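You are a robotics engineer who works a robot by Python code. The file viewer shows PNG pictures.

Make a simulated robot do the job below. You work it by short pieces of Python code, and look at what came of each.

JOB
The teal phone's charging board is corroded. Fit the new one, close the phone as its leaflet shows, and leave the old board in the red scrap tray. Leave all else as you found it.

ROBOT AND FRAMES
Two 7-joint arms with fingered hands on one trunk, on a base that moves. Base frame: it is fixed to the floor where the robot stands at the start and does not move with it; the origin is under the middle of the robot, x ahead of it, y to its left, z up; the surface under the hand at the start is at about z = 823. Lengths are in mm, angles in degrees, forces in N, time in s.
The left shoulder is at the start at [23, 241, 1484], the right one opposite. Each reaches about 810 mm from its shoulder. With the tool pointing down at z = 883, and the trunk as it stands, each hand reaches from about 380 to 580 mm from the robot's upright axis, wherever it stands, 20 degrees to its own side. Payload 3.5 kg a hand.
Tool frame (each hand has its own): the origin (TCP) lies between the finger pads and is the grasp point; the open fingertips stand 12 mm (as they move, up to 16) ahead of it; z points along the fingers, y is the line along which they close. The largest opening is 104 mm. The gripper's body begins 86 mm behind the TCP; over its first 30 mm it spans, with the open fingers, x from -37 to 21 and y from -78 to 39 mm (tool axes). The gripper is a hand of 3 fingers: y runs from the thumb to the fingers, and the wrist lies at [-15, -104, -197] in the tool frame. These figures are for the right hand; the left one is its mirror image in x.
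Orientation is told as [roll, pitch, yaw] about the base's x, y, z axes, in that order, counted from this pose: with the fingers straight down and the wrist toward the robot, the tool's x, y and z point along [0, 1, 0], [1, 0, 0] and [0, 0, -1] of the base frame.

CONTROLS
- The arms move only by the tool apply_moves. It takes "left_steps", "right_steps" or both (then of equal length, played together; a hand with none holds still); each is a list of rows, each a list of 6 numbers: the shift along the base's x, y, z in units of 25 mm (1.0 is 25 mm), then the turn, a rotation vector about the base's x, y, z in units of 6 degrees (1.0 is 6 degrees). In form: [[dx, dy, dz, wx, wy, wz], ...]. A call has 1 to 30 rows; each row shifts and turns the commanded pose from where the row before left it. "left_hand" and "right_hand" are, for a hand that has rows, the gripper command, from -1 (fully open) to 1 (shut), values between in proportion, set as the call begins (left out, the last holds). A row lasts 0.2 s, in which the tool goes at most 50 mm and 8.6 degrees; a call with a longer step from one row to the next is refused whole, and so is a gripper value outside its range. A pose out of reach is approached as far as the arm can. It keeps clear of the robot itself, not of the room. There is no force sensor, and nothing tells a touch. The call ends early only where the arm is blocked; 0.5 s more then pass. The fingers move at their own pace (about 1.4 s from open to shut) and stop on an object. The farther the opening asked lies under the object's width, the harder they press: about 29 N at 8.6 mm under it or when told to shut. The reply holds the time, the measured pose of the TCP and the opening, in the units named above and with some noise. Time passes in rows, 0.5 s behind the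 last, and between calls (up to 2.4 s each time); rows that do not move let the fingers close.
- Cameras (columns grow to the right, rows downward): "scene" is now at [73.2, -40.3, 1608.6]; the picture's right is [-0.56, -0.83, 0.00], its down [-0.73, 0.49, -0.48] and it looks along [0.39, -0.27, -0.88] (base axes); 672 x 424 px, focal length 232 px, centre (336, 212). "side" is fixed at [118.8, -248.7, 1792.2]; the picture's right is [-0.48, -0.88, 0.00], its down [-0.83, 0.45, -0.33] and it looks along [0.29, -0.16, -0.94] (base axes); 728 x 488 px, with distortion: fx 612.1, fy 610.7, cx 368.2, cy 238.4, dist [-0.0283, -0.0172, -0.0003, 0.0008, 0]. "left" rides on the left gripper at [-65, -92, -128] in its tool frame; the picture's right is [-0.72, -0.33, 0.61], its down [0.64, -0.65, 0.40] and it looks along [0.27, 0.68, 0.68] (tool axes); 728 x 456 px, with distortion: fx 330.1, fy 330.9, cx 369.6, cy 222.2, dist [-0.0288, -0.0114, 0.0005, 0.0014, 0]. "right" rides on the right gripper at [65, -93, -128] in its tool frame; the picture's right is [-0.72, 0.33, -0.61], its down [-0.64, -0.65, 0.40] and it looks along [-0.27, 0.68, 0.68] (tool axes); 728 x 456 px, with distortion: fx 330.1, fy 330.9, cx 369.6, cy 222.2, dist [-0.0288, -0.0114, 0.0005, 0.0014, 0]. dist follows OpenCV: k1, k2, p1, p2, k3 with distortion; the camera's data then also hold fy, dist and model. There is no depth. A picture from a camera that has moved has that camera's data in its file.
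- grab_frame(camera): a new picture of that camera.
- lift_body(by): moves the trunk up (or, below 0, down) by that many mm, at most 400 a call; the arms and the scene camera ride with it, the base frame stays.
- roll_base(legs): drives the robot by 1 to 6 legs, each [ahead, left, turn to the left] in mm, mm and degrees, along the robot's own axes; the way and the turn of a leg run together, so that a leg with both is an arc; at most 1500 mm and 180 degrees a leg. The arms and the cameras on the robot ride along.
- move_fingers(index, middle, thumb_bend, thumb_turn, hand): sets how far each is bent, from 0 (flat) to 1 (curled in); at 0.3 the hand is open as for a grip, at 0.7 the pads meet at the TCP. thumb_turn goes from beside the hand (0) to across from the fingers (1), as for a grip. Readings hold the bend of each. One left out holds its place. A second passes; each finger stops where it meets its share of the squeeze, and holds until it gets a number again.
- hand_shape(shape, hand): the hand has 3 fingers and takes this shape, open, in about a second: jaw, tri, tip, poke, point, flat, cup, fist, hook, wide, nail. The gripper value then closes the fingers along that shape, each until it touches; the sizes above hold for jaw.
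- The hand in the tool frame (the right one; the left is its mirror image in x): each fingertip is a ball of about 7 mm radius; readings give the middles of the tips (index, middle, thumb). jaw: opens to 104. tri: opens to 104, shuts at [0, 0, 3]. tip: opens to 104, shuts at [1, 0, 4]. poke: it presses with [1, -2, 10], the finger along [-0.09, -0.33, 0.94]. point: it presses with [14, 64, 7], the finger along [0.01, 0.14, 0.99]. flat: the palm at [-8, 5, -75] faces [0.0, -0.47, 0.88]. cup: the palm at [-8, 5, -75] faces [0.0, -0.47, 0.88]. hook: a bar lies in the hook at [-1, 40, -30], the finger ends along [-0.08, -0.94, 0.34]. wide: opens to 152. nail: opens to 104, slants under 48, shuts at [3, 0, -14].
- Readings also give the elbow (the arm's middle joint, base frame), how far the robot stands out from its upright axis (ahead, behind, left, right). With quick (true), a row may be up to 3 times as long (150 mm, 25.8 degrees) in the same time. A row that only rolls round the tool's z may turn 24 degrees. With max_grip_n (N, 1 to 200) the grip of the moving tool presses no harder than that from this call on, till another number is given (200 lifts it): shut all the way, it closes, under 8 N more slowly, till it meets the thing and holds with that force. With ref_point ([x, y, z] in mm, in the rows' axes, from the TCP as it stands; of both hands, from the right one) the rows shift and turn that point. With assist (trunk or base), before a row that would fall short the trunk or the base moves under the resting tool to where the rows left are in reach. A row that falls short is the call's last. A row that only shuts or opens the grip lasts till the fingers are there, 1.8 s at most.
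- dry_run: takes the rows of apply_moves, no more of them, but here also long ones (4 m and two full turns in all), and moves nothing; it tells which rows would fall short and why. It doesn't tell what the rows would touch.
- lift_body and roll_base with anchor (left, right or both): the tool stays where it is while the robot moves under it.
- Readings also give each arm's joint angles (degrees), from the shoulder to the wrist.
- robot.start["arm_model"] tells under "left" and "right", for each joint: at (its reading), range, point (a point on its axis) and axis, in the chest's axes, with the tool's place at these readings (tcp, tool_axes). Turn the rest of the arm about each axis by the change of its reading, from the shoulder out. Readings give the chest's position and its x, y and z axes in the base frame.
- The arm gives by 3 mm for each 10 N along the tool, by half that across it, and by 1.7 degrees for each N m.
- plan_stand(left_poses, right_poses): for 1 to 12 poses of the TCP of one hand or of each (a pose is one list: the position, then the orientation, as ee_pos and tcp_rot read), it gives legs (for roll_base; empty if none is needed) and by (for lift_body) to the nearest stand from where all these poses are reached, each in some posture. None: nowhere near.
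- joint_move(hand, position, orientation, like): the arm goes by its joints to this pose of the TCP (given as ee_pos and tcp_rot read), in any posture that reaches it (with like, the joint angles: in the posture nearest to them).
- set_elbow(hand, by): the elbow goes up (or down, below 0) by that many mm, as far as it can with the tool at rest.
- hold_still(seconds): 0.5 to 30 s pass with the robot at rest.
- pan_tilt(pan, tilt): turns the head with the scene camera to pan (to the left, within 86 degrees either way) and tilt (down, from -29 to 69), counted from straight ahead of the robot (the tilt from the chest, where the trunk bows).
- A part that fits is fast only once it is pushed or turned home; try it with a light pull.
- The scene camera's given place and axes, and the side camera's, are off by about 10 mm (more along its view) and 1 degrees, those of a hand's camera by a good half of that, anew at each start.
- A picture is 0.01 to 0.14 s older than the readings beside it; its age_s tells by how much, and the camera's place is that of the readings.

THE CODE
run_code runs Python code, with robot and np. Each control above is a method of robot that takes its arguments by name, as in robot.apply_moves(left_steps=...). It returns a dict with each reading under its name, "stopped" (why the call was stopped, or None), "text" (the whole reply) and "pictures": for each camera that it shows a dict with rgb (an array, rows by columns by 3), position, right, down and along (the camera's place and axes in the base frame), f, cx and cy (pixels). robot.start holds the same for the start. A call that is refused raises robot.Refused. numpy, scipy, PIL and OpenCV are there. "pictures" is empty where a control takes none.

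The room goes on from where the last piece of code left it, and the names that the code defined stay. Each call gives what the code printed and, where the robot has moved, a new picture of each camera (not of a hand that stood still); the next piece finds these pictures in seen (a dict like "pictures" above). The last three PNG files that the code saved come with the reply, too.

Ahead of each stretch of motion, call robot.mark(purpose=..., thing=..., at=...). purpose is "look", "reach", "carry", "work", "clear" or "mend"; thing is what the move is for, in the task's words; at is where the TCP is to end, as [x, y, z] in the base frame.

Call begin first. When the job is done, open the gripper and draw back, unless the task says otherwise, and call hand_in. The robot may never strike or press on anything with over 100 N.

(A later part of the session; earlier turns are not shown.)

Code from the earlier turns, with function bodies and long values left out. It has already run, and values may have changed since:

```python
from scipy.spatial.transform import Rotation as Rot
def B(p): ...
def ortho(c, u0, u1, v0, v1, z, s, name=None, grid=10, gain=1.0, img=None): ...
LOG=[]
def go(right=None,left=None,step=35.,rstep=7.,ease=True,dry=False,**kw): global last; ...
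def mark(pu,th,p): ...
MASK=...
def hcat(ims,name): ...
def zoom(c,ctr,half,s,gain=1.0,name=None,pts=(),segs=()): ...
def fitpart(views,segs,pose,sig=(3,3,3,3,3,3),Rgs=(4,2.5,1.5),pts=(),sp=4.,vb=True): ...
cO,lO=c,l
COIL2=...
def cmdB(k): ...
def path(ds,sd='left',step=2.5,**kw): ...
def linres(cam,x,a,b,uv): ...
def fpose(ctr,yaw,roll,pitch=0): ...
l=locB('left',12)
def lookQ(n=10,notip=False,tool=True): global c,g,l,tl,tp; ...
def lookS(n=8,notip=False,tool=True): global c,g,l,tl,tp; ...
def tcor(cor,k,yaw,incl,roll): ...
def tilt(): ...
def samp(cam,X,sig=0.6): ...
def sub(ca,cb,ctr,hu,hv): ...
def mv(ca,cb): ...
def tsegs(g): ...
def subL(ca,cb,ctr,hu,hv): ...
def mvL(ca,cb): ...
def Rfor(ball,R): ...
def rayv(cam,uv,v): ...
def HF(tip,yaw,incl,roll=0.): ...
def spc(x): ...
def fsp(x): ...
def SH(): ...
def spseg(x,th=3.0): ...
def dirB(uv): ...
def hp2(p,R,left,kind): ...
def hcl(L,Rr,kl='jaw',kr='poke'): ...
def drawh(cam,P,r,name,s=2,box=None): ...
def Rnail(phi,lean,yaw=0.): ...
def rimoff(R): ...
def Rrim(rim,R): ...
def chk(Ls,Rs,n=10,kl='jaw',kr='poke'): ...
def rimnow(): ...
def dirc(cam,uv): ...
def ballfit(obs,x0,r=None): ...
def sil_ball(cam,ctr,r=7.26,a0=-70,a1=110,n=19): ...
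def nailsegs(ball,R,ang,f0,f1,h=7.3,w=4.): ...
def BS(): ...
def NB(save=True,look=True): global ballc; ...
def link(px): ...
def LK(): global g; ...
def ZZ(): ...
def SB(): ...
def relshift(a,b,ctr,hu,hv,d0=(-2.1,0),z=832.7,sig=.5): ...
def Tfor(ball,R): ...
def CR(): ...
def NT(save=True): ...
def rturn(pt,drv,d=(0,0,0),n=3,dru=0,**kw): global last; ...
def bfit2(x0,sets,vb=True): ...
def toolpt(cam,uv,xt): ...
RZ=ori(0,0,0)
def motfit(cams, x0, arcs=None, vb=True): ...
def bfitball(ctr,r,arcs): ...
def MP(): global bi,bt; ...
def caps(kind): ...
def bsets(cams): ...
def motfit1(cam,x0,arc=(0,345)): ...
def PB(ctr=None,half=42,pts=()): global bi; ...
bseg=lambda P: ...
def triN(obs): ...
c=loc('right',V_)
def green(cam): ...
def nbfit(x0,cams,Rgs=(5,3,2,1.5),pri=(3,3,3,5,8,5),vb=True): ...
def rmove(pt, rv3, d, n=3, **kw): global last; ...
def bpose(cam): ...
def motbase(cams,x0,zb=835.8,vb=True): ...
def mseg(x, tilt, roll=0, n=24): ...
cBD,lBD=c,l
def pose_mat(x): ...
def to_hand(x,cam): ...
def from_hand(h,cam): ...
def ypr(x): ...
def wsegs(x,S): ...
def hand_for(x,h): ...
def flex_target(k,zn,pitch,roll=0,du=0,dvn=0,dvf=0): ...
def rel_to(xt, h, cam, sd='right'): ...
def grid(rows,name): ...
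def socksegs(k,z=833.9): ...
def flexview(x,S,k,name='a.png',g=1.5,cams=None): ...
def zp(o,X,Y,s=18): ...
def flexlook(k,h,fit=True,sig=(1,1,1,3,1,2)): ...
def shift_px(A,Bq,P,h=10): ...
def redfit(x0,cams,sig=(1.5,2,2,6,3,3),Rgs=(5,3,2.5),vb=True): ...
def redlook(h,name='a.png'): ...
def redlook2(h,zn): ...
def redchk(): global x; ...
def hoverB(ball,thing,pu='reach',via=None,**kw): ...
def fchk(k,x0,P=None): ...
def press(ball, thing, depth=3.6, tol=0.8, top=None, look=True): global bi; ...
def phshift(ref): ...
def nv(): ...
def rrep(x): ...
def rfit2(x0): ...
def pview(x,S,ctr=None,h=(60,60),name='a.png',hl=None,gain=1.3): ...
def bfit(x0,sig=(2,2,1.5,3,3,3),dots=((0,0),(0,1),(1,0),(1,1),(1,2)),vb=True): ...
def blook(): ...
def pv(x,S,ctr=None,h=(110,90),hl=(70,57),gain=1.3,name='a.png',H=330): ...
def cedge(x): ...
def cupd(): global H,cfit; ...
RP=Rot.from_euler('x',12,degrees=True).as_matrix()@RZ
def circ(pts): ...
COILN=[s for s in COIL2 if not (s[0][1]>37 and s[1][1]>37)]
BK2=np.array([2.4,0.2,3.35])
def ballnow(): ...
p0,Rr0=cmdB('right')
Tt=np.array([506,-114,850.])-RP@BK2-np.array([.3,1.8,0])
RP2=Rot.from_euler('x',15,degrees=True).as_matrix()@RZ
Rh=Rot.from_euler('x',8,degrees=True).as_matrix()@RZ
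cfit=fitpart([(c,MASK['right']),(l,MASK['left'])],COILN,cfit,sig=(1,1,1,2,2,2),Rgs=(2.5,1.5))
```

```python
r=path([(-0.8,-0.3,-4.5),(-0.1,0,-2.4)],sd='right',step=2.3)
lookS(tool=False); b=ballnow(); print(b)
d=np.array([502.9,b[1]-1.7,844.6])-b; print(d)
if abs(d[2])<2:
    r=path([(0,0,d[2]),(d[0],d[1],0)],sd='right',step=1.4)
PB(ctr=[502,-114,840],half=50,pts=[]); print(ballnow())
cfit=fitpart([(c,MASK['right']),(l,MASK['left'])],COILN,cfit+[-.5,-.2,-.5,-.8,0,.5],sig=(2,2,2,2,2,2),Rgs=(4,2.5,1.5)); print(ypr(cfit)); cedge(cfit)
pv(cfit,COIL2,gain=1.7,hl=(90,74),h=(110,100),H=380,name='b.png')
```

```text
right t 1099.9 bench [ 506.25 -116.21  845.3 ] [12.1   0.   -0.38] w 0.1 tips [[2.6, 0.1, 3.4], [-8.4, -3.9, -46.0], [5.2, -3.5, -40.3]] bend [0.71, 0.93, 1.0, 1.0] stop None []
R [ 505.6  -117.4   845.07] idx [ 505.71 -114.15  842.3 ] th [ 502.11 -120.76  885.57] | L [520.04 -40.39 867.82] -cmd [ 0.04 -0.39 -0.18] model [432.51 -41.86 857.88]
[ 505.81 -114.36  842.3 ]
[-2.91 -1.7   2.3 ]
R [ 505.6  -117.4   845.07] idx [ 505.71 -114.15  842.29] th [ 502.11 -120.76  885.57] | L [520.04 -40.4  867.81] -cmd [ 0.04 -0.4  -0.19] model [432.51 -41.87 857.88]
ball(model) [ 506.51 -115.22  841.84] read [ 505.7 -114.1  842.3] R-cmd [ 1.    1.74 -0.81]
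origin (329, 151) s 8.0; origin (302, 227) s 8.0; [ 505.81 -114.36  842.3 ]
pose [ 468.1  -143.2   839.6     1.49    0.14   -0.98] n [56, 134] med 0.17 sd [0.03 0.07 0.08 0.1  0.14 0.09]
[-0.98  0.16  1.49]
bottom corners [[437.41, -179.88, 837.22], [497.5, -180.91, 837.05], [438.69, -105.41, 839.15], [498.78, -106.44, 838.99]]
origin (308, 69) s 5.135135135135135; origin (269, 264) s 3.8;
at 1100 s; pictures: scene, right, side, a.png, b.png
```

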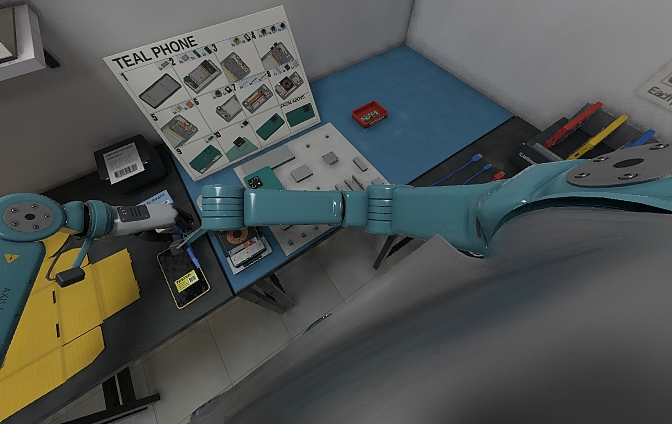

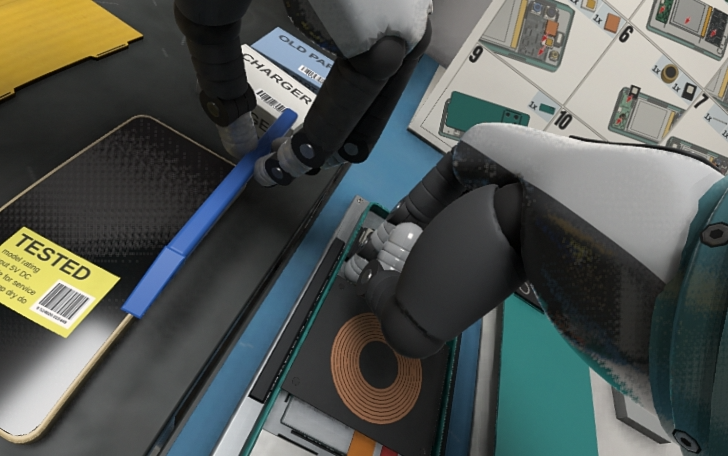

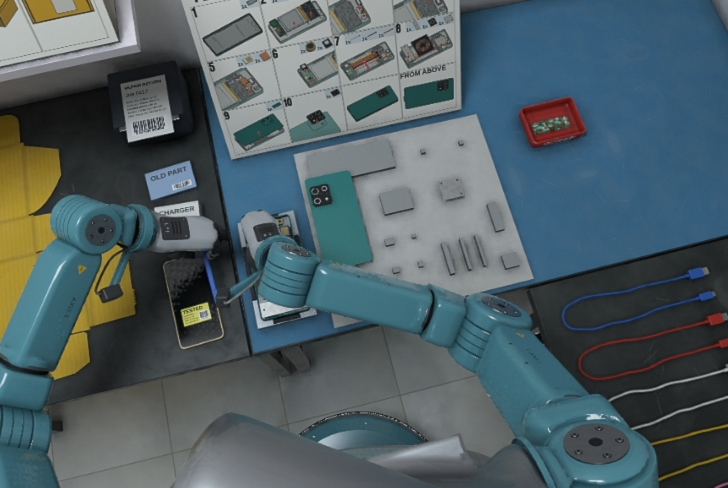

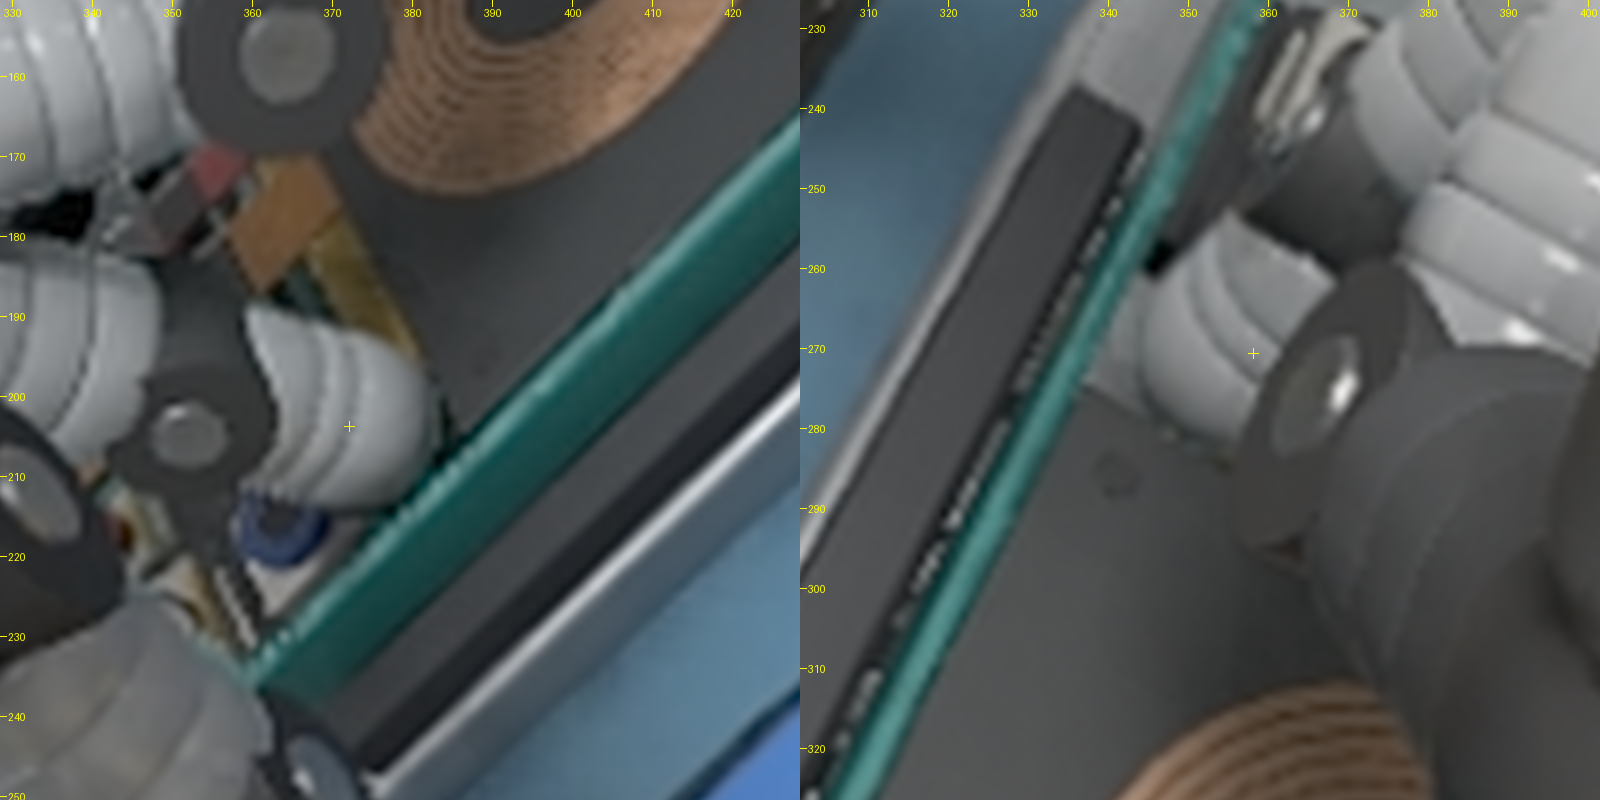

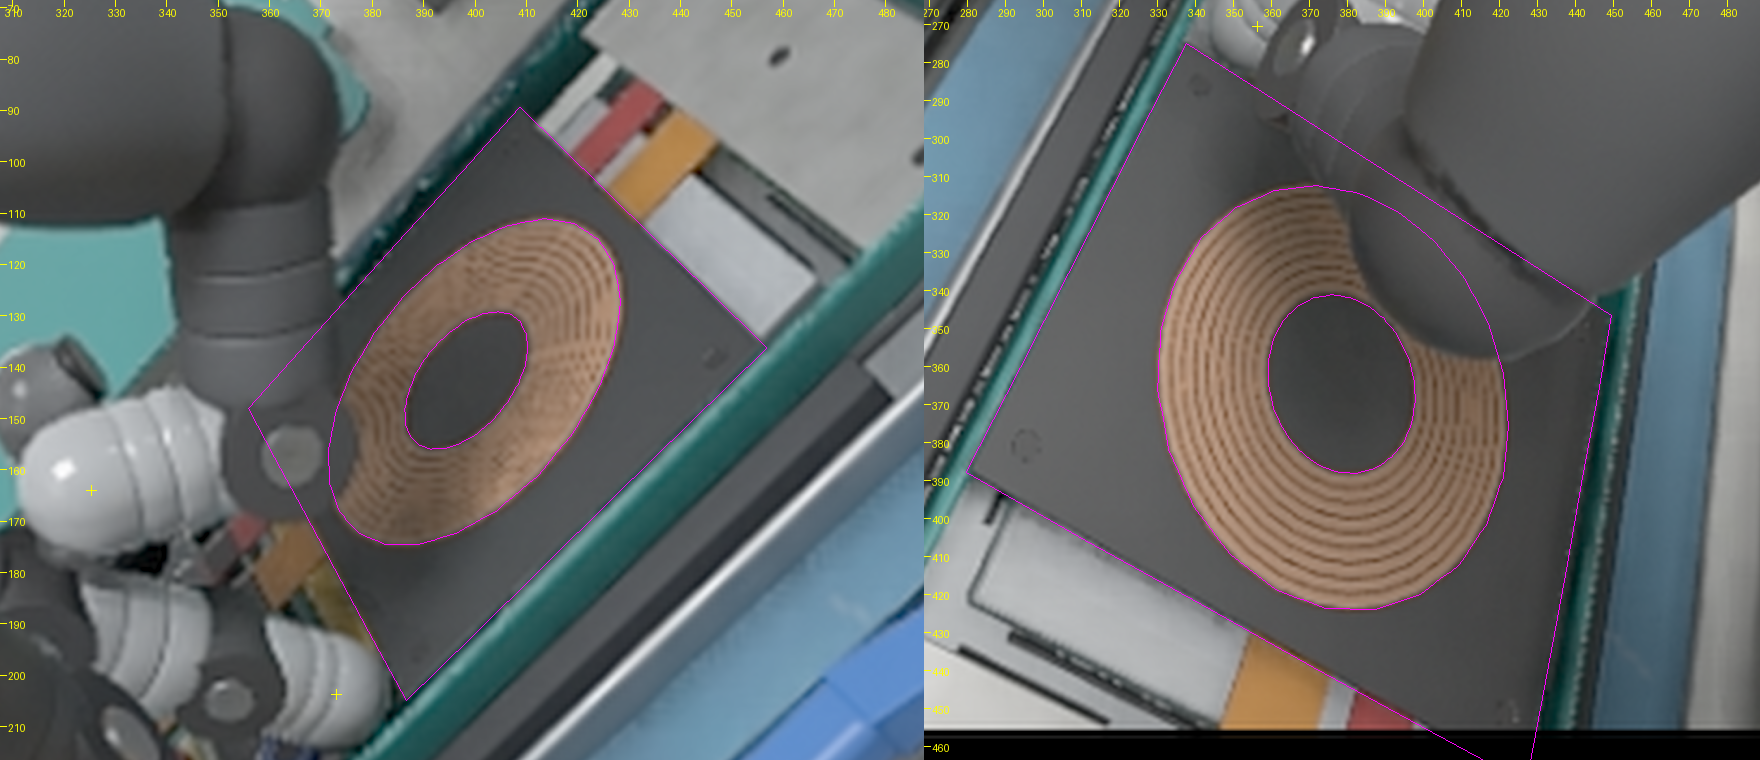

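```python
r=path([(-0.6,0,0.9),(-1.7,-1.2,0.2)],sd='right',step=1.1)
PB(ctr=[502,-114,840],half=50,pts=[]); print(ballnow())
cfit=fitpart([(c,MASK['right']),(l,MASK['left'])],COILN,cfit+[-.7,-.1,-.5,-.8,0,.5],sig=(2,2,2,2,2,2),Rgs=(4,2.5,1.5)); print(ypr(cfit)); cedge(cfit)
pv(cfit,COIL2,gain=1.7,hl=(90,74),h=(110,100),H=380,name='b.png')
```

```text
right t 1100.7 bench [ 503.   -116.03  847.1 ] [12.1   0.   -0.38] w 0.1 tips [[2.6, 0.1, 3.4], [-8.4, -3.9, -46.0], [5.2, -3.5, -40.3]] bend [0.71, 0.93, 1.0, 1.0] stop None []
R [ 503.09 -116.94  846.74] idx [ 503.2  -113.68  843.96] th [ 499.61 -120.29  887.24] | L [520.06 -40.42 867.85] -cmd [ 0.06 -0.42 -0.15] model [432.53 -41.89 857.91]
ball(model) [ 504.   -114.76  843.51] read [ 503.2 -113.7  844. ] R-cmd [ 0.79  3.41 -0.23]
origin (329, 151) s 8.0; origin (303, 226) s 8.0; [ 503.3  -113.89  843.97]
pose [ 467.03 -143.5   839.57    1.61   -0.2     0.07] n [57, 138] med 0.12 sd [0.03 0.07 0.07 0.1  0.15 0.09]
[ 0.06 -0.2   1.61]
bottom corners [[437.03, -180.73, 836.91], [497.13, -180.66, 837.12], [436.94, -106.26, 839.01], [497.04, -106.19, 839.22]]
origin (309, 67) s 5.135135135135135; origin (269, 263) s 3.8;
at 1101 s; pictures: scene, side, a.png, b.png
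```

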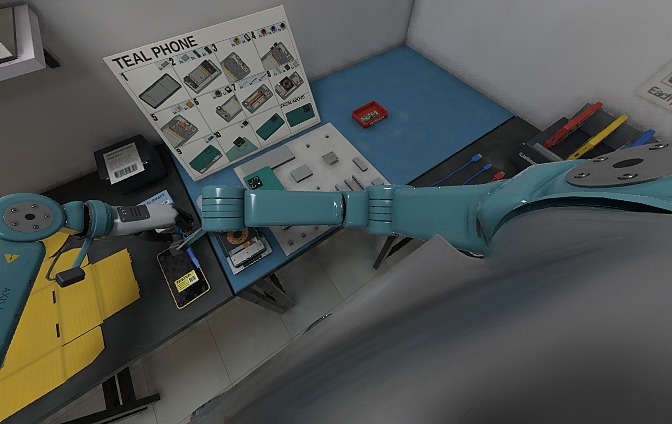

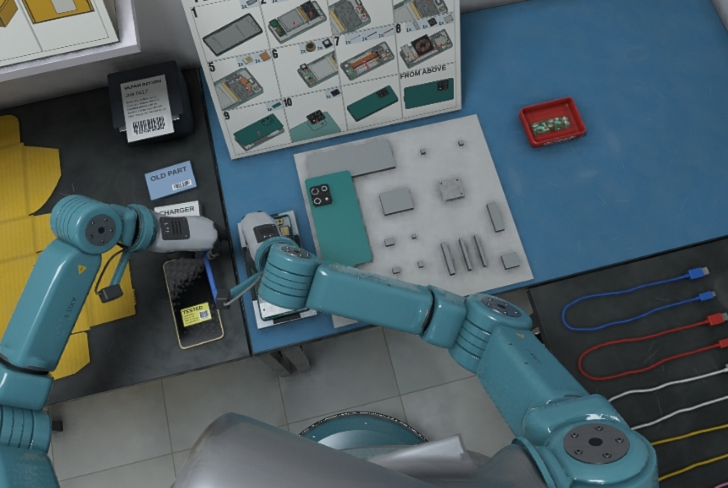

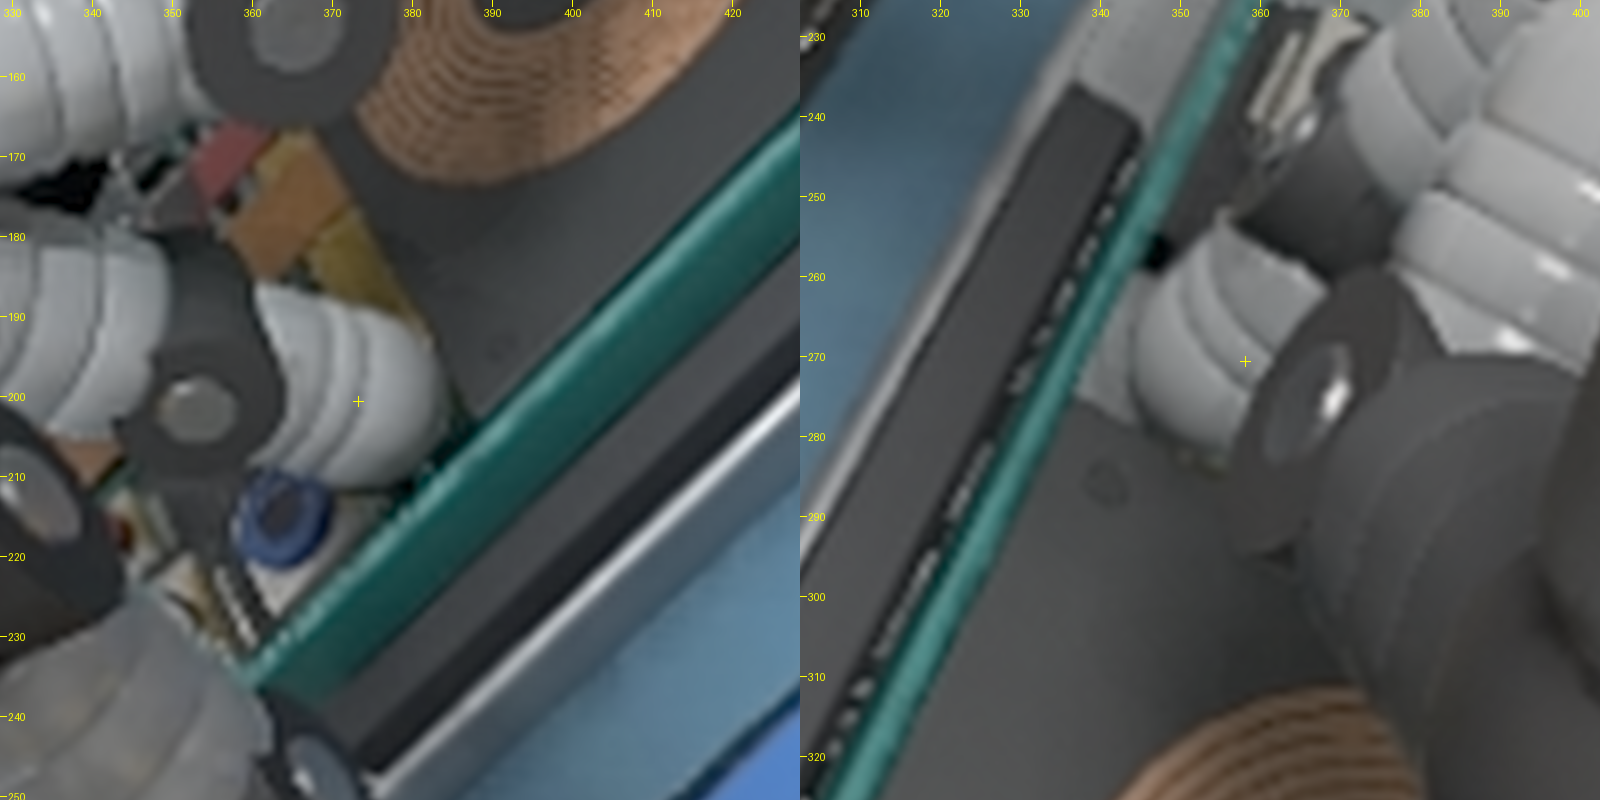

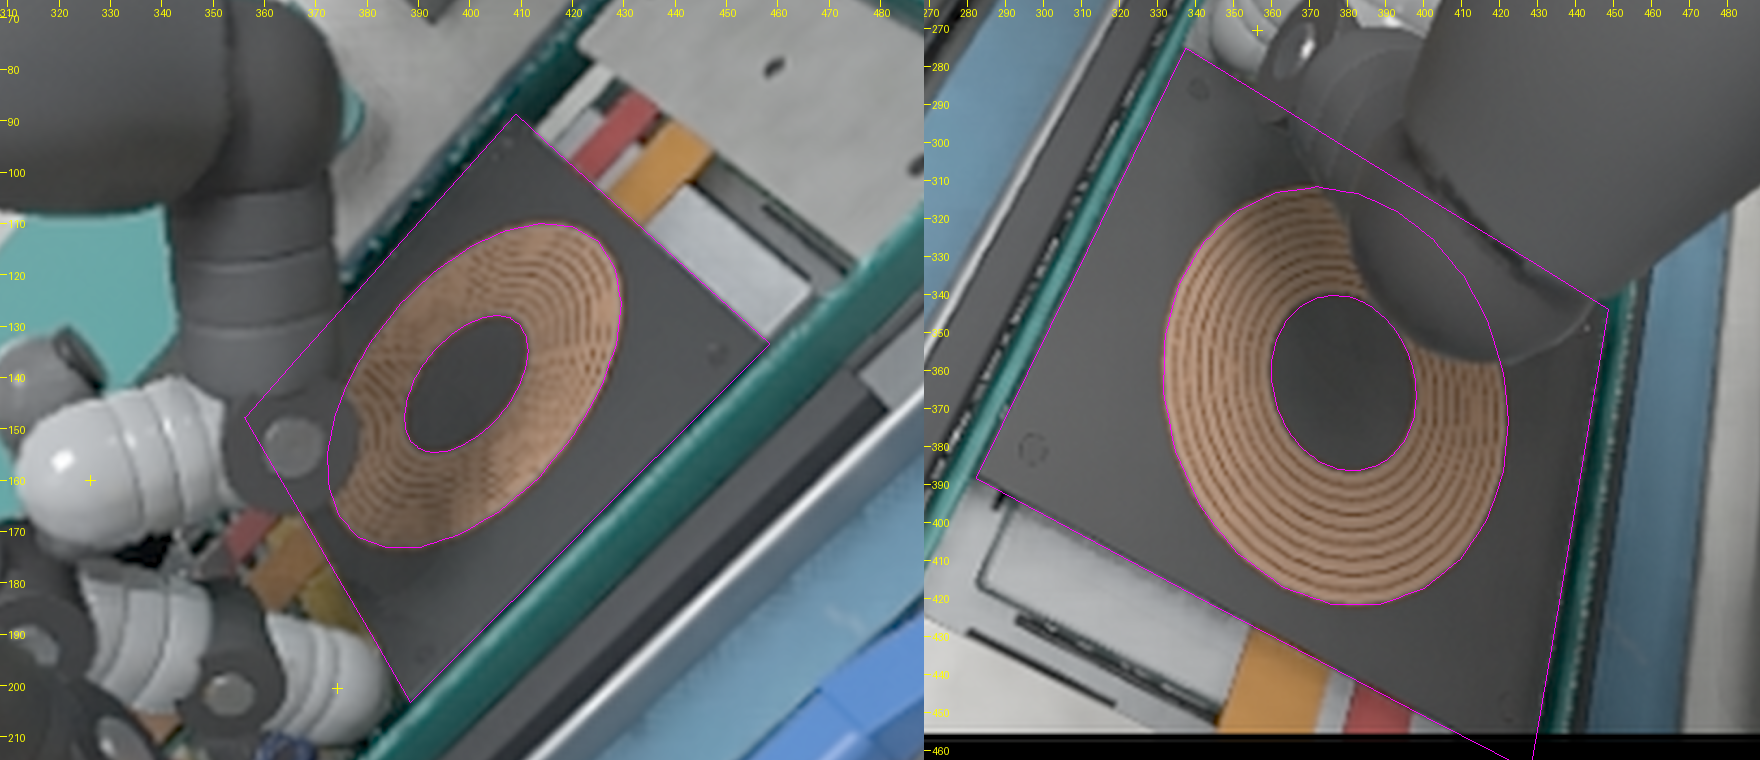

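```python
p0,Rr0=cmdB('right')
Tt=np.array([467,-143,853.])-RZ@BK2-np.array([.3,1.2,.3]); mark('reach','coil',Tt)
r=go(right=[(p0+[1.8,0.6,0.3],Rr0),(p0+[1.8,0,7],Rr0),(p0+[-12,-10,12],Rh),(Tt,RZ)],step=12)
lookS(tool=False); print(ballnow())
cfit=fitpart([(c,MASK['right']),(l,MASK['left'])],COILN,fpose([467,-143.3,838.8],0,0.5,0),sig=(2,2,2,3,3,3),Rgs=(4,2.5,1.5)); print(ypr(cfit)); cedge(cfit)
pv(cfit,COIL2,gain=1.7,hl=(90,74),h=(100,90),H=400)
```

```text
right t 1102.3 bench [ 467.13 -143.1   856.1 ] [ 0.   -0.1  -0.38] w 0.1 tips [[2.6, 0.1, 3.4], [-8.4, -3.9, -46.0], [5.2, -3.5, -40.3]] bend [0.71, 0.93, 1.0, 1.0] stop None []
R [ 466.23 -142.98  856.33] idx [ 466.34 -140.38  852.93] th [ 462.8  -137.76  896.64] | L [520.02 -40.44 867.89] -cmd [ 0.02 -0.44 -0.11] model [432.49 -41.89 857.95]
[ 466.44 -140.58  852.98]
pose [ 466.78 -143.18  839.79    2.02   -0.05    0.04] n [94, 146] med 0.15 sd [0.03 0.05 0.05 0.11 0.11 0.1 ]
[ 0.04 -0.05  2.02]
bottom corners [[436.76, -180.37, 836.95], [496.86, -180.33, 837.0], [436.7, -105.92, 839.57], [496.8, -105.88, 839.62]]
origin (309, 67) s 5.405405405405405; origin (247, 190) s 4.444444444444445;
at 1102 s; pictures: scene, right, side, a.png
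```

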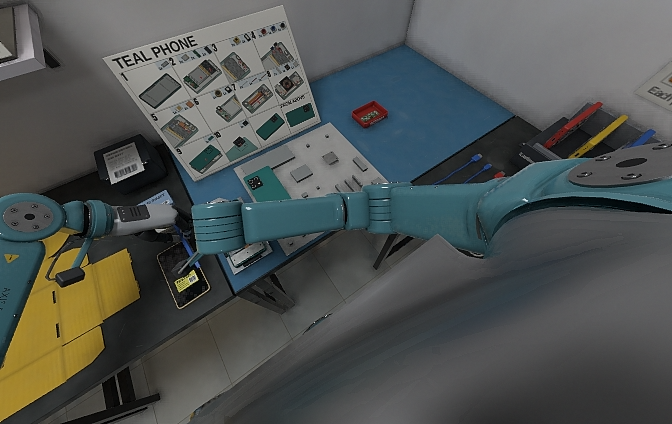

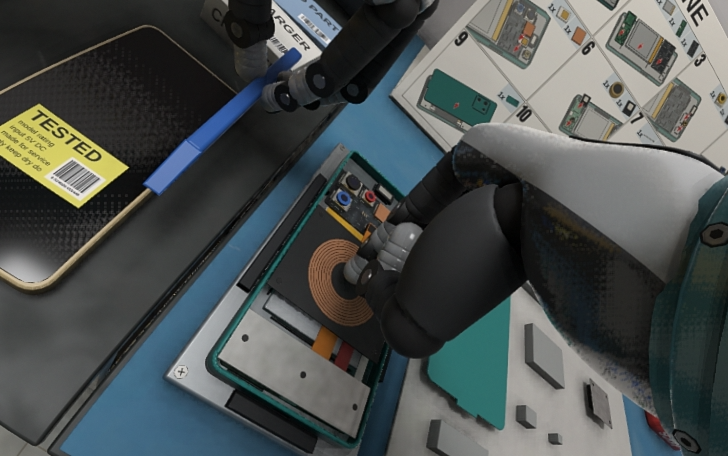

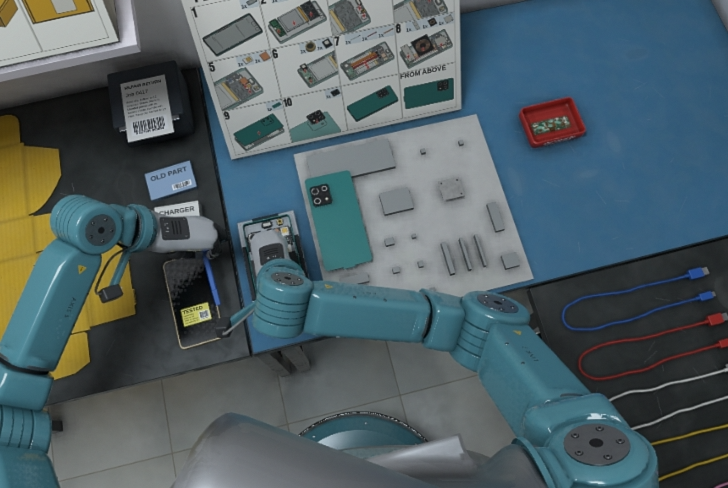

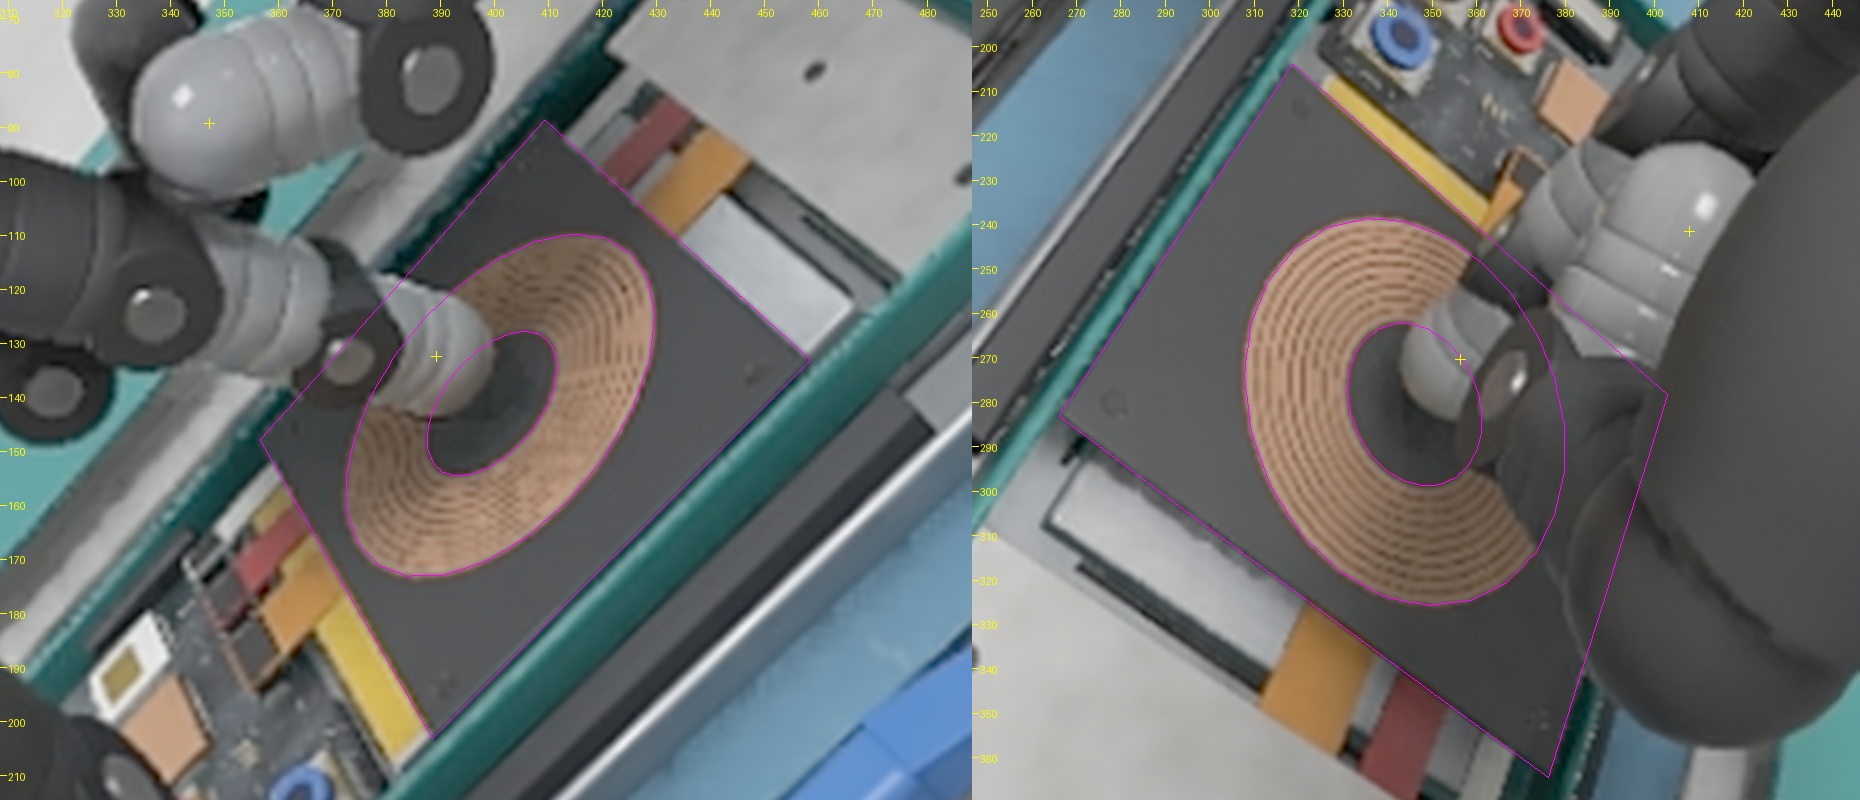

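```python
for i in range(40,86):
    q=LOG[i]
    print(i,round(q['time_s'],1),list(q.get('pictures',{}).keys()),B(np.array(q['right_ee_pos'])).round(0),B(np.array(q['left_ee_pos'])).round(0))
```

```text
40 64.0 [] [ 376. -301.  876.] [ 539. -258.  838.]
41 65.2 [] [ 376. -300.  876.] [ 539. -258.  838.]
42 67.0 [] [ 376. -301.  876.] [ 518. -139.  876.]
43 71.7 [] [ 412. -131.  856.] [491. -92. 867.]
44 72.6 [] [ 414. -133.  851.] [490. -92. 867.]
45 73.5 [] [ 414. -132.  849.] [490. -92. 867.]
46 74.2 [] [ 416. -135.  849.] [490. -92. 867.]
47 75.4 [] [ 414. -134.  851.] [490. -92. 867.]
48 76.3 [] [ 415. -134.  851.] [490. -92. 867.]
49 77.1 [] [ 409. -131.  862.] [491. -92. 867.]
50 80.0 [] [ 409. -131.  862.] [490. -92. 867.]
51 81.4 [] [ 406. -129.  834.] [ 494. -134.  851.]
52 82.6 [] [ 408. -137.  828.] [ 494. -136.  846.]
53 83.3 [] [ 407. -135.  826.] [ 494. -136.  846.]
54 84.3 [] [ 404. -136.  826.] [ 494. -136.  846.]
55 85.4 [] [ 407. -136.  826.] [ 495. -136.  845.]
56 86.4 [] [ 404. -136.  826.] [ 495. -137.  845.]
57 87.3 [] [ 403. -137.  827.] [ 495. -136.  845.]
58 88.3 [] [ 403. -137.  827.] [ 495. -136.  845.]
59 89.2 [] [ 402. -138.  830.] [ 495. -137.  845.]
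60 90.7 [] [ 430. -133.  865.] [ 540. -155.  851.]
61 93.1 [] [ 466. -133.  853.] [ 540. -156.  845.]
62 93.9 [] [ 470. -132.  851.] [ 540. -156.  845.]
63 94.7 [] [ 471. -133.  847.] [ 540. -156.  845.]
64 95.9 [] [ 471. -133.  848.] [ 540. -156.  845.]
65 97.4 [] [ 472. -132.  856.] [ 540. -157.  846.]
66 99.4 [] [ 471. -132.  856.] [ 542. -155.  844.]
67 100.8 [] [ 469. -131.  847.] [ 541. -154.  844.]
68 101.7 [] [ 470. -132.  849.] [ 540. -154.  844.]
69 102.5 [] [ 469. -131.  848.] [ 540. -154.  844.]
70 103.2 [] [ 469. -131.  848.] [ 540. -154.  844.]
71 104.4 [] [ 468. -134.  850.] [ 540. -154.  844.]
72 106.7 [] [ 477. -132.  855.] [499. -61. 865.]
73 107.2 [] [ 484. -131.  850.] [499. -61. 865.]
74 107.8 [] [ 482. -129.  848.] [499. -61. 865.]
75 109.8 [] [ 481. -129.  850.] [499. -61. 865.]
76 111.3 [] [ 480. -128.  858.] [499. -61. 865.]
77 112.2 [] [ 470. -133.  852.] [499. -61. 865.]
78 112.5 [] [ 470. -133.  852.] [499. -61. 865.]
79 113.1 [] [ 470. -135.  847.] [499. -61. 865.]
80 114.1 [] [ 470. -135.  848.] [499. -61. 865.]
81 115.0 [] [ 468. -134.  856.] [499. -61. 865.]
82 116.8 [] [ 468. -134.  856.] [499. -61. 865.]
83 118.9 [] [ 468. -134.  856.] [499. -61. 865.]
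84 119.7 [] [ 469. -134.  840.] [499. -61. 865.]
85 120.4 [] [ 468. -135.  837.] [499. -61. 865.]
at 1102 s; pictures: none, as the robot has not moved
```

```python
def iscam(v): return isinstance(v,dict) and 'rgb' in v and 'position' in v
out=[]
for k,v in list(globals().items()):
    if iscam(v):
        t=v.get('r',{}).get('time_s') if isinstance(v.get('r'),dict) else None
        out.append((t or -1,k,B(np.array(v['position'])).round(0).tolist(),'tcp' in v))
    elif isinstance(v,dict) and k not in('seen',):
        for kk,vv in list(v.items()):
            if iscam(vv):
                t=vv.get('r',{}).get('time_s') if isinstance(vv.get('r'),dict) else None
                out.append((t or -1,f'{k}[{kk}]',B(np.array(vv['position'])).round(0).tolist(),'tcp' in vv))
for o in sorted(out,key=lambda o:o[0]): 
    if o[0]<260: print(o)
```

```text
(-1, 'V0[right]', [468.0, -388.0, 971.0], False)
(-1, 'V0[left]', [446.0, 52.0, 992.0], False)
(-1, 'cs', [181.0, -211.0, 1793.0], False)
(-1, 'cr', [370.0, -270.0, 1180.0], False)
(-1, 'c', [364.0, -81.0, 987.0], True)
(-1, 'V1[side]', [178.0, -210.0, 1792.0], False)
(-1, 'V1[scene]', [97.0, -207.0, 1609.0], False)
(-1, 'V1[left]', [213.0, -273.0, 1134.0], False)
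(-1, 'V1[right]', [316.0, -521.0, 1180.0], False)
(-1, 'V2[left]', [326.0, 63.0, 995.0], False)
(-1, 'V2[right]', [340.0, -346.0, 1113.0], False)
(-1, 'V3[left]', [326.0, 64.0, 995.0], False)
(-1, 'V3[right]', [340.0, -346.0, 1114.0], False)
(-1, 'V3[side]', [178.0, -210.0, 1792.0], False)
(-1, 'V3[scene]', [146.0, -208.0, 1345.0], False)
(-1, 'V[right]', [354.0, -312.0, 986.0], False)
(-1, 'V[left]', [426.0, -25.0, 969.0], False)
(-1, 'cS', [181.0, -211.0, 1793.0], False)
(-1, 'sd_', [178.0, -210.0, 1792.0], False)
(-1, 'R3c', [336.0, -355.0, 1115.0], True)
(-1, 'R0c', [363.0, -275.0, 1181.0], False)
(-1, 'L0', [217.0, -53.0, 1127.0], False)
(-1, 'V4[right]', [417.0, -239.0, 1001.0], False)
(-1, 'V4[left]', [304.0, 61.0, 993.0], False)
(-1, 'l', [445.0, 44.0, 984.0], True)
(-1, 'V5[right]', [417.0, -231.0, 974.0], False)
(-1, 'V5[left]', [304.0, 61.0, 993.0], False)
(-1, 'V6[right]', [415.0, -232.0, 980.0], False)
(-1, 'V6[left]', [304.0, 61.0, 993.0], False)
(-1, 'V7[right]', [418.0, -232.0, 980.0], False)
(-1, 'V7[left]', [305.0, 61.0, 993.0], False)
(-1, 'V8[right]', [423.0, -238.0, 971.0], False)
(-1, 'V8[left]', [305.0, 62.0, 993.0], False)
(-1, 'V9[right]', [423.0, -236.0, 973.0], False)
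(-1, 'V9[left]', [305.0, 62.0, 992.0], False)
(-1, 'c9', [426.0, -246.0, 973.0], True)
(-1, 'c5', [420.0, -241.0, 975.0], True)
(-1, 'c4', [421.0, -247.0, 1001.0], True)
(-1, 'V10[right]', [422.0, -233.0, 976.0], False)
(-1, 'V10[left]', [305.0, 62.0, 992.0], False)
(-1, 'c10', [426.0, -242.0, 976.0], True)
(-1, 'V11[right]', [424.0, -236.0, 982.0], False)
(-1, 'V11[left]', [304.0, 61.0, 992.0], False)
(-1, 'c11', [428.0, -244.0, 983.0], True)
(-1, 'V12[right]', [416.0, -235.0, 994.0], False)
(-1, 'V12[left]', [305.0, 61.0, 992.0], False)
(-1, 'c12', [420.0, -243.0, 993.0], True)
(-1, 'l12', [312.0, 54.0, 989.0], True)
(-1, 'V13[right]', [298.0, -264.0, 973.0], False)
(-1, 'tc', [-42.0, -99.0, -122.0], True)
(-1, 'V14[right]', [302.0, -300.0, 946.0], False)
(-1, 'V15[right]', [302.0, -300.0, 947.0], False)
(-1, 'V16[right]', [298.0, -207.0, 969.0], False)
(-1, 'V16[left]', [305.0, 61.0, 992.0], False)
(-1, 'V17[right]', [306.0, -177.0, 959.0], False)
(-1, 'V17[left]', [305.0, 61.0, 992.0], False)
(-1, 'V18[right]', [307.0, -155.0, 959.0], False)
(-1, 'V18[left]', [305.0, 61.0, 992.0], False)
(-1, 'V19[right]', [304.0, -133.0, 958.0], False)
(-1, 'V19[left]', [305.0, 62.0, 992.0], False)
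(-1, 'V20[right]', [305.0, -154.0, 959.0], False)
(-1, 'V20[left]', [350.0, -53.0, 988.0], False)
(-1, 'V21[right]', [304.0, -156.0, 959.0], False)
(-1, 'V21[left]', [349.0, -51.0, 968.0], False)
(-1, 'V22[right]', [305.0, -137.0, 968.0], False)
(-1, 'V22[left]', [347.0, -51.0, 967.0], False)
(-1, 'V23[right]', [305.0, -114.0, 970.0], False)
(-1, 'V23[left]', [421.0, -49.0, 975.0], False)
(-1, 'V24[right]', [305.0, -118.0, 977.0], False)
(-1, 'V24[left]', [421.0, -49.0, 975.0], False)
(-1, 'V25[right]', [322.0, -288.0, 954.0], False)
(-1, 'V26[right]', [303.0, -303.0, 953.0], False)
(-1, 'V27[right]', [300.0, -301.0, 948.0], False)
(-1, 'V28[right]', [272.0, -254.0, 1006.0], False)
(-1, 'V28[left]', [418.0, -51.0, 974.0], False)
(-1, 'V29[right]', [272.0, -254.0, 1006.0], False)
(-1, 'V29[left]', [418.0, -51.0, 974.0], False)
(-1, 'V30[right]', [272.0, -254.0, 1006.0], False)
(-1, 'V30[left]', [419.0, -57.0, 988.0], False)
(-1, 'c29', [265.0, -259.0, 1007.0], True)
(-1, 'V31[right]', [272.0, -254.0, 1006.0], False)
(-1, 'V31[left]', [469.0, -168.0, 964.0], False)
(-1, 'V32[right]', [272.0, -254.0, 1006.0], False)
(-1, 'V32[left]', [453.0, -47.0, 1005.0], False)
(-1, 'cO', [263.0, -258.0, 1007.0], True)
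(-1, 'lO', [452.0, -55.0, 998.0], True)
(-1, 'l23', [421.0, -58.0, 968.0], True)
(-1, 'l22', [351.0, -61.0, 981.0], True)
(-1, 'V33[right]', [318.0, -65.0, 986.0], False)
(-1, 'V33[left]', [426.0, 51.0, 933.0], False)
(-1, 'cc', [406.0, -92.0, 960.0], False)
(-1, 'l2', [426.0, -32.0, 962.0], True)
(-1, 'c2', [339.0, -87.0, 971.0], True)
(-1, 'c27', [291.0, -304.0, 950.0], True)
(-1, 'lb', [335.0, -170.0, 960.0], True)
(-1, 'cref', [336.0, -278.0, 931.0], True)
(-1, 'lref', [416.0, -61.0, 959.0], True)
(-1, 'l3', [428.0, -34.0, 959.0], True)
(-1, 'cam', [446.0, 44.0, 985.0], True)
(-1, 'c_rolled', [360.0, -407.0, 983.0], True)
(-1, 'c_ref', [313.0, -286.0, 898.0], True)
(-1, 'c_1', [360.0, -408.0, 983.0], True)
(-1, 'c_2', [360.0, -408.0, 983.0], True)
(-1, 'l_ref', [406.0, -57.0, 958.0], True)
(-1, 'c_far', [360.0, -408.0, 983.0], True)
(-1, 'l_1', [406.0, -57.0, 957.0], True)
(-1, 'cRef', [365.0, -345.0, 910.0], True)
(-1, 'lRef', [444.0, -42.0, 956.0], True)
(-1, 'lP', [403.0, -58.0, 965.0], True)
(-1, 'c0', [348.0, -93.0, 961.0], True)
(-1, 'sc', [146.0, -208.0, 1345.0], False)
(-1, 'cP', [272.0, -157.0, 991.0], True)
(-1, 'lQ', [403.0, -42.0, 959.0], True)
(-1, 'sdv', [178.0, -210.0, 1792.0], False)
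(-1, 'lT', [422.0, -43.0, 978.0], True)
(-1, 'cT', [335.0, -300.0, 897.0], True)
(-1, 'lS', [444.0, -42.0, 956.0], True)
(-1, 'lB', [381.0, -38.0, 970.0], True)
(-1, 'cB', [309.0, -139.0, 981.0], True)
(-1, 'V_[right]', [375.0, -341.0, 946.0], False)
(-1, 'V_[left]', [446.0, 52.0, 992.0], False)
(-1, 'cNB', [369.0, -336.0, 975.0], True)
(-1, 'cBD', [368.0, -106.0, 1002.0], True)
(-1, 'lBD', [446.0, 44.0, 985.0], True)
(-1, 'sv', [178.0, -210.0, 1792.0], False)
(-1, 'cB0', [336.0, -104.0, 980.0], True)
(-1, 'lB0', [446.0, 44.0, 985.0], True)
(-1, 'lA', [446.0, 44.0, 985.0], True)
(-1, 'cA', [309.0, -83.0, 976.0], True)
(-1, 'lP1', [446.0, 44.0, 985.0], True)
(-1, 'cS2', [181.0, -211.0, 1793.0], False)
(-1, 'cW', [401.0, -254.0, 975.0], True)
(-1, 'lW', [446.0, 44.0, 985.0], True)
(-1, 'lW2', [446.0, 44.0, 985.0], True)
(-1, 'cm', [446.0, 43.0, 984.0], True)
at 1102 s; pictures: none, as the robot has not moved
```

```python
xo=fitpart([(cO,MASK['right']),(lO,MASK['left'])],COILN,fpose([466.7,-143.1,838.3],0,0,0),sig=(2,2,2,3,3,3),Rgs=(4,2.5,1.5)); print(ypr(xo)); cedge(xo)
hcat([zoom(lO,xo[:3],(110,90),4,gain=1.7,segs=wsegs(xo,COIL2)),zoom(cO,xo[:3],(100,80),4.5,gain=1.7,segs=wsegs(xo,COIL2))],'a.png')
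hcat([zoom(lBD,[467,-143,837],(100,80),4.5,gain=1.5),zoom(cBD,[467,-143,837],(100,80),4.5,gain=1.5)],'b.png')
```

```text
pose [ 467.16 -143.07  838.27   -0.24   -0.33   -0.18] n [149, 149] med 0.15 sd [0.02 0.03 0.03 0.09 0.09 0.07]
[-0.18 -0.33 -0.24]
bottom corners [[437.0, -180.23, 836.75], [497.1, -180.42, 837.1], [437.23, -105.73, 836.44], [497.33, -105.92, 836.79]]
origin (372, 164) s 4; origin (149, -21) s 4.5; origin (302, 63) s 4.5; origin (193, 189) s 4.5;
at 1102 s; pictures: a.png, b.png
```

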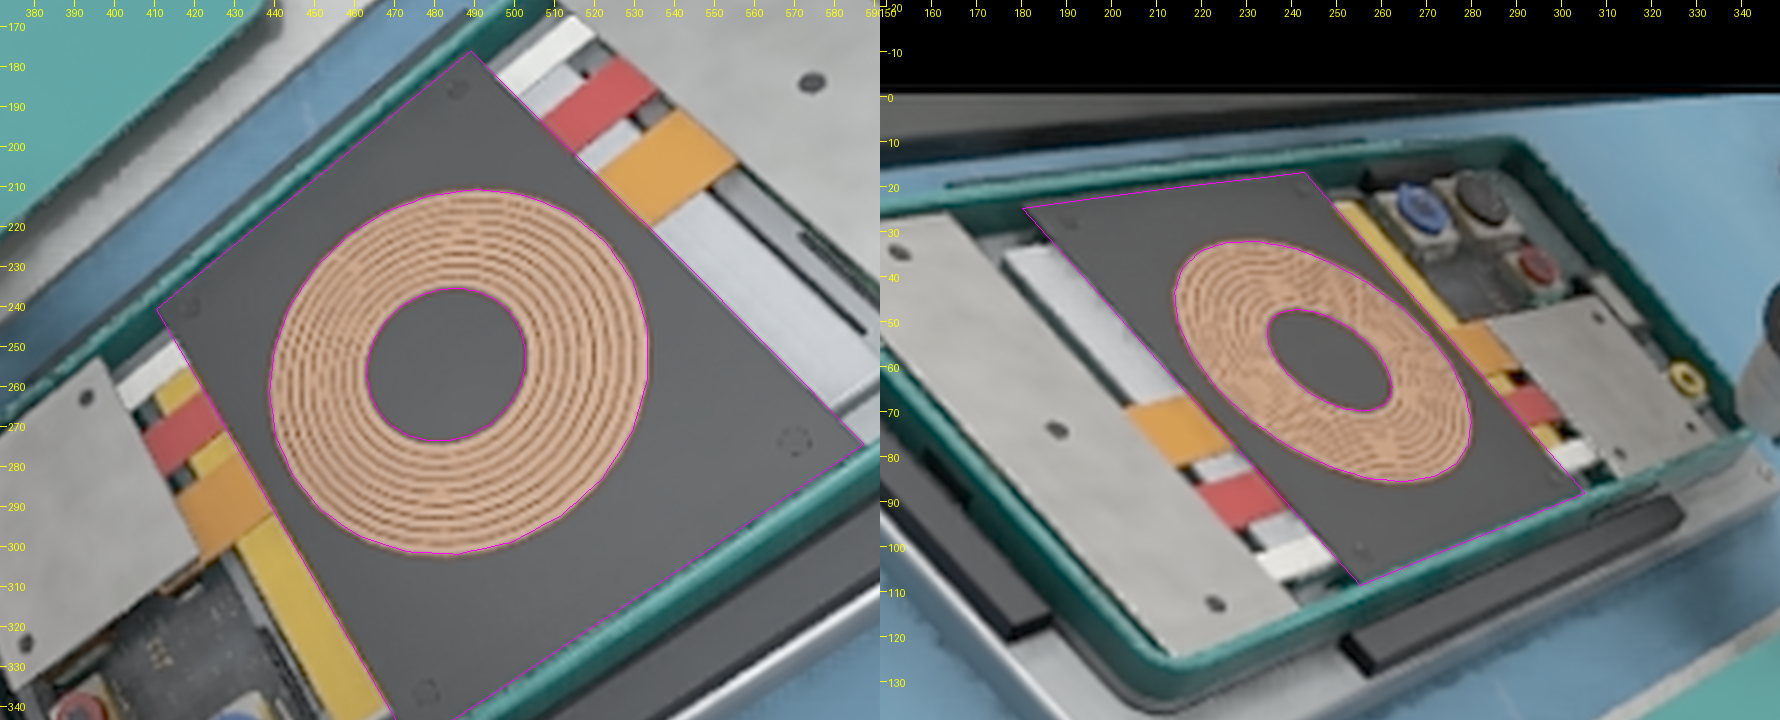

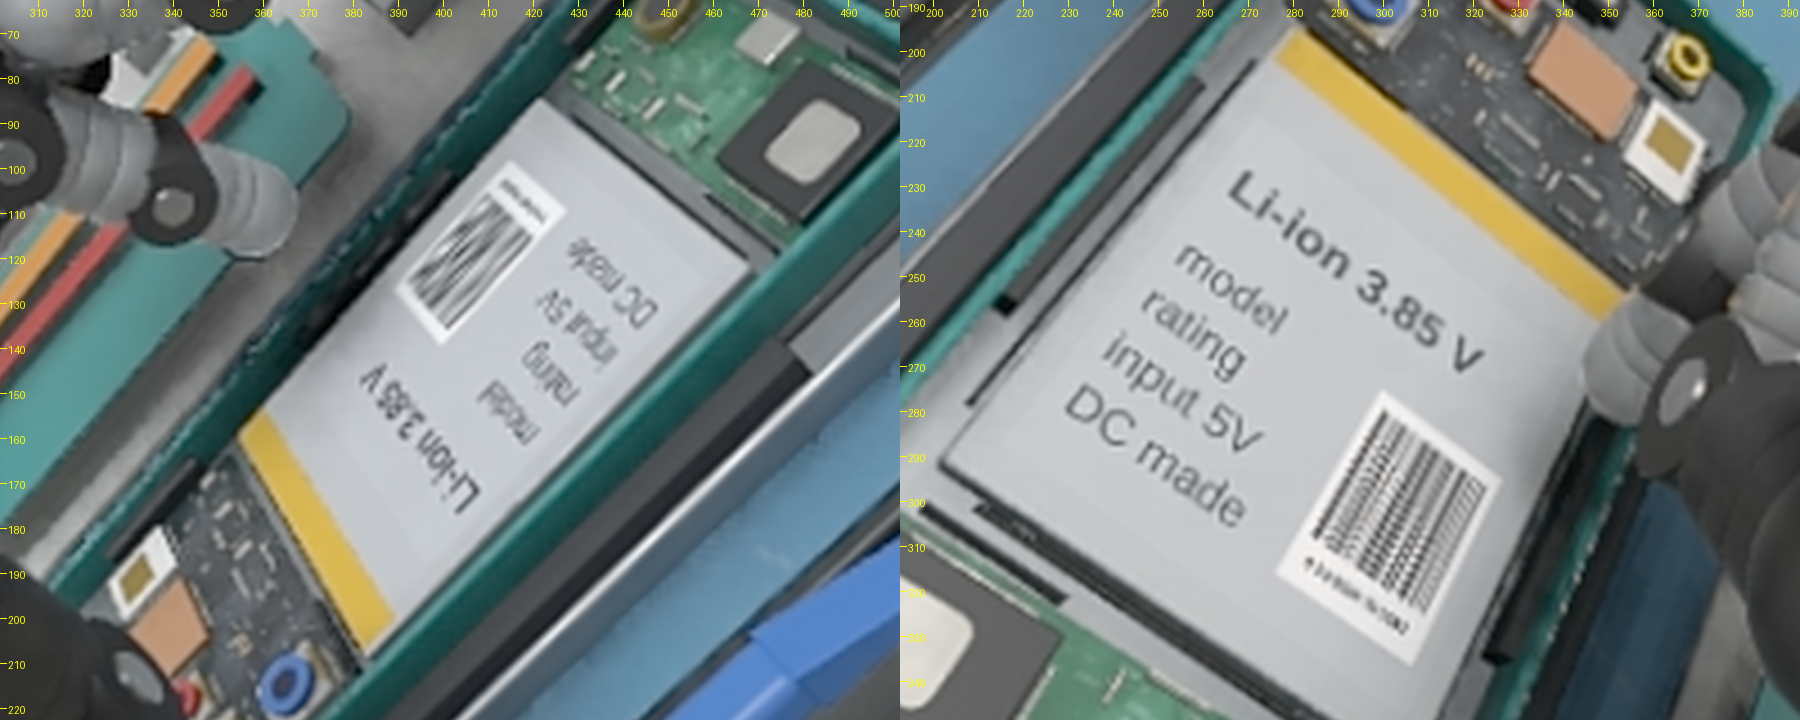

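```python
lookS(n=16,tool=False)
hcat([ortho(c,420,515,-116,-98,840.3,9,gain=1.7),ortho(l,420,515,-116,-98,840.3,9,gain=1.7),ortho(c,420,515,-190,-170,837.8,9,gain=2),ortho(l,420,515,-190,-170,837.8,9,gain=2),
      ortho(c,420,515,-180,-135,836.7,9,gain=1.5),ortho(l,420,515,-180,-135,836.7,9,gain=1.5)],'a.png')
hcat([zoom(c,[437,-106,840],(22,22),20,gain=1.7),zoom(l,[437,-106,840],(22,22),20,gain=1.7)],'b.png')
```

```text
R [ 466.23 -142.98  856.33] idx [ 466.34 -140.38  852.93] th [ 462.8  -137.77  896.64] | L [520.02 -40.43 867.89] -cmd [ 0.02 -0.43 -0.11] model [432.49 -41.88 857.95]
origin (244, 261) s 20; origin (437, 112) s 20;
at 1102 s; pictures: a.png, b.png
```

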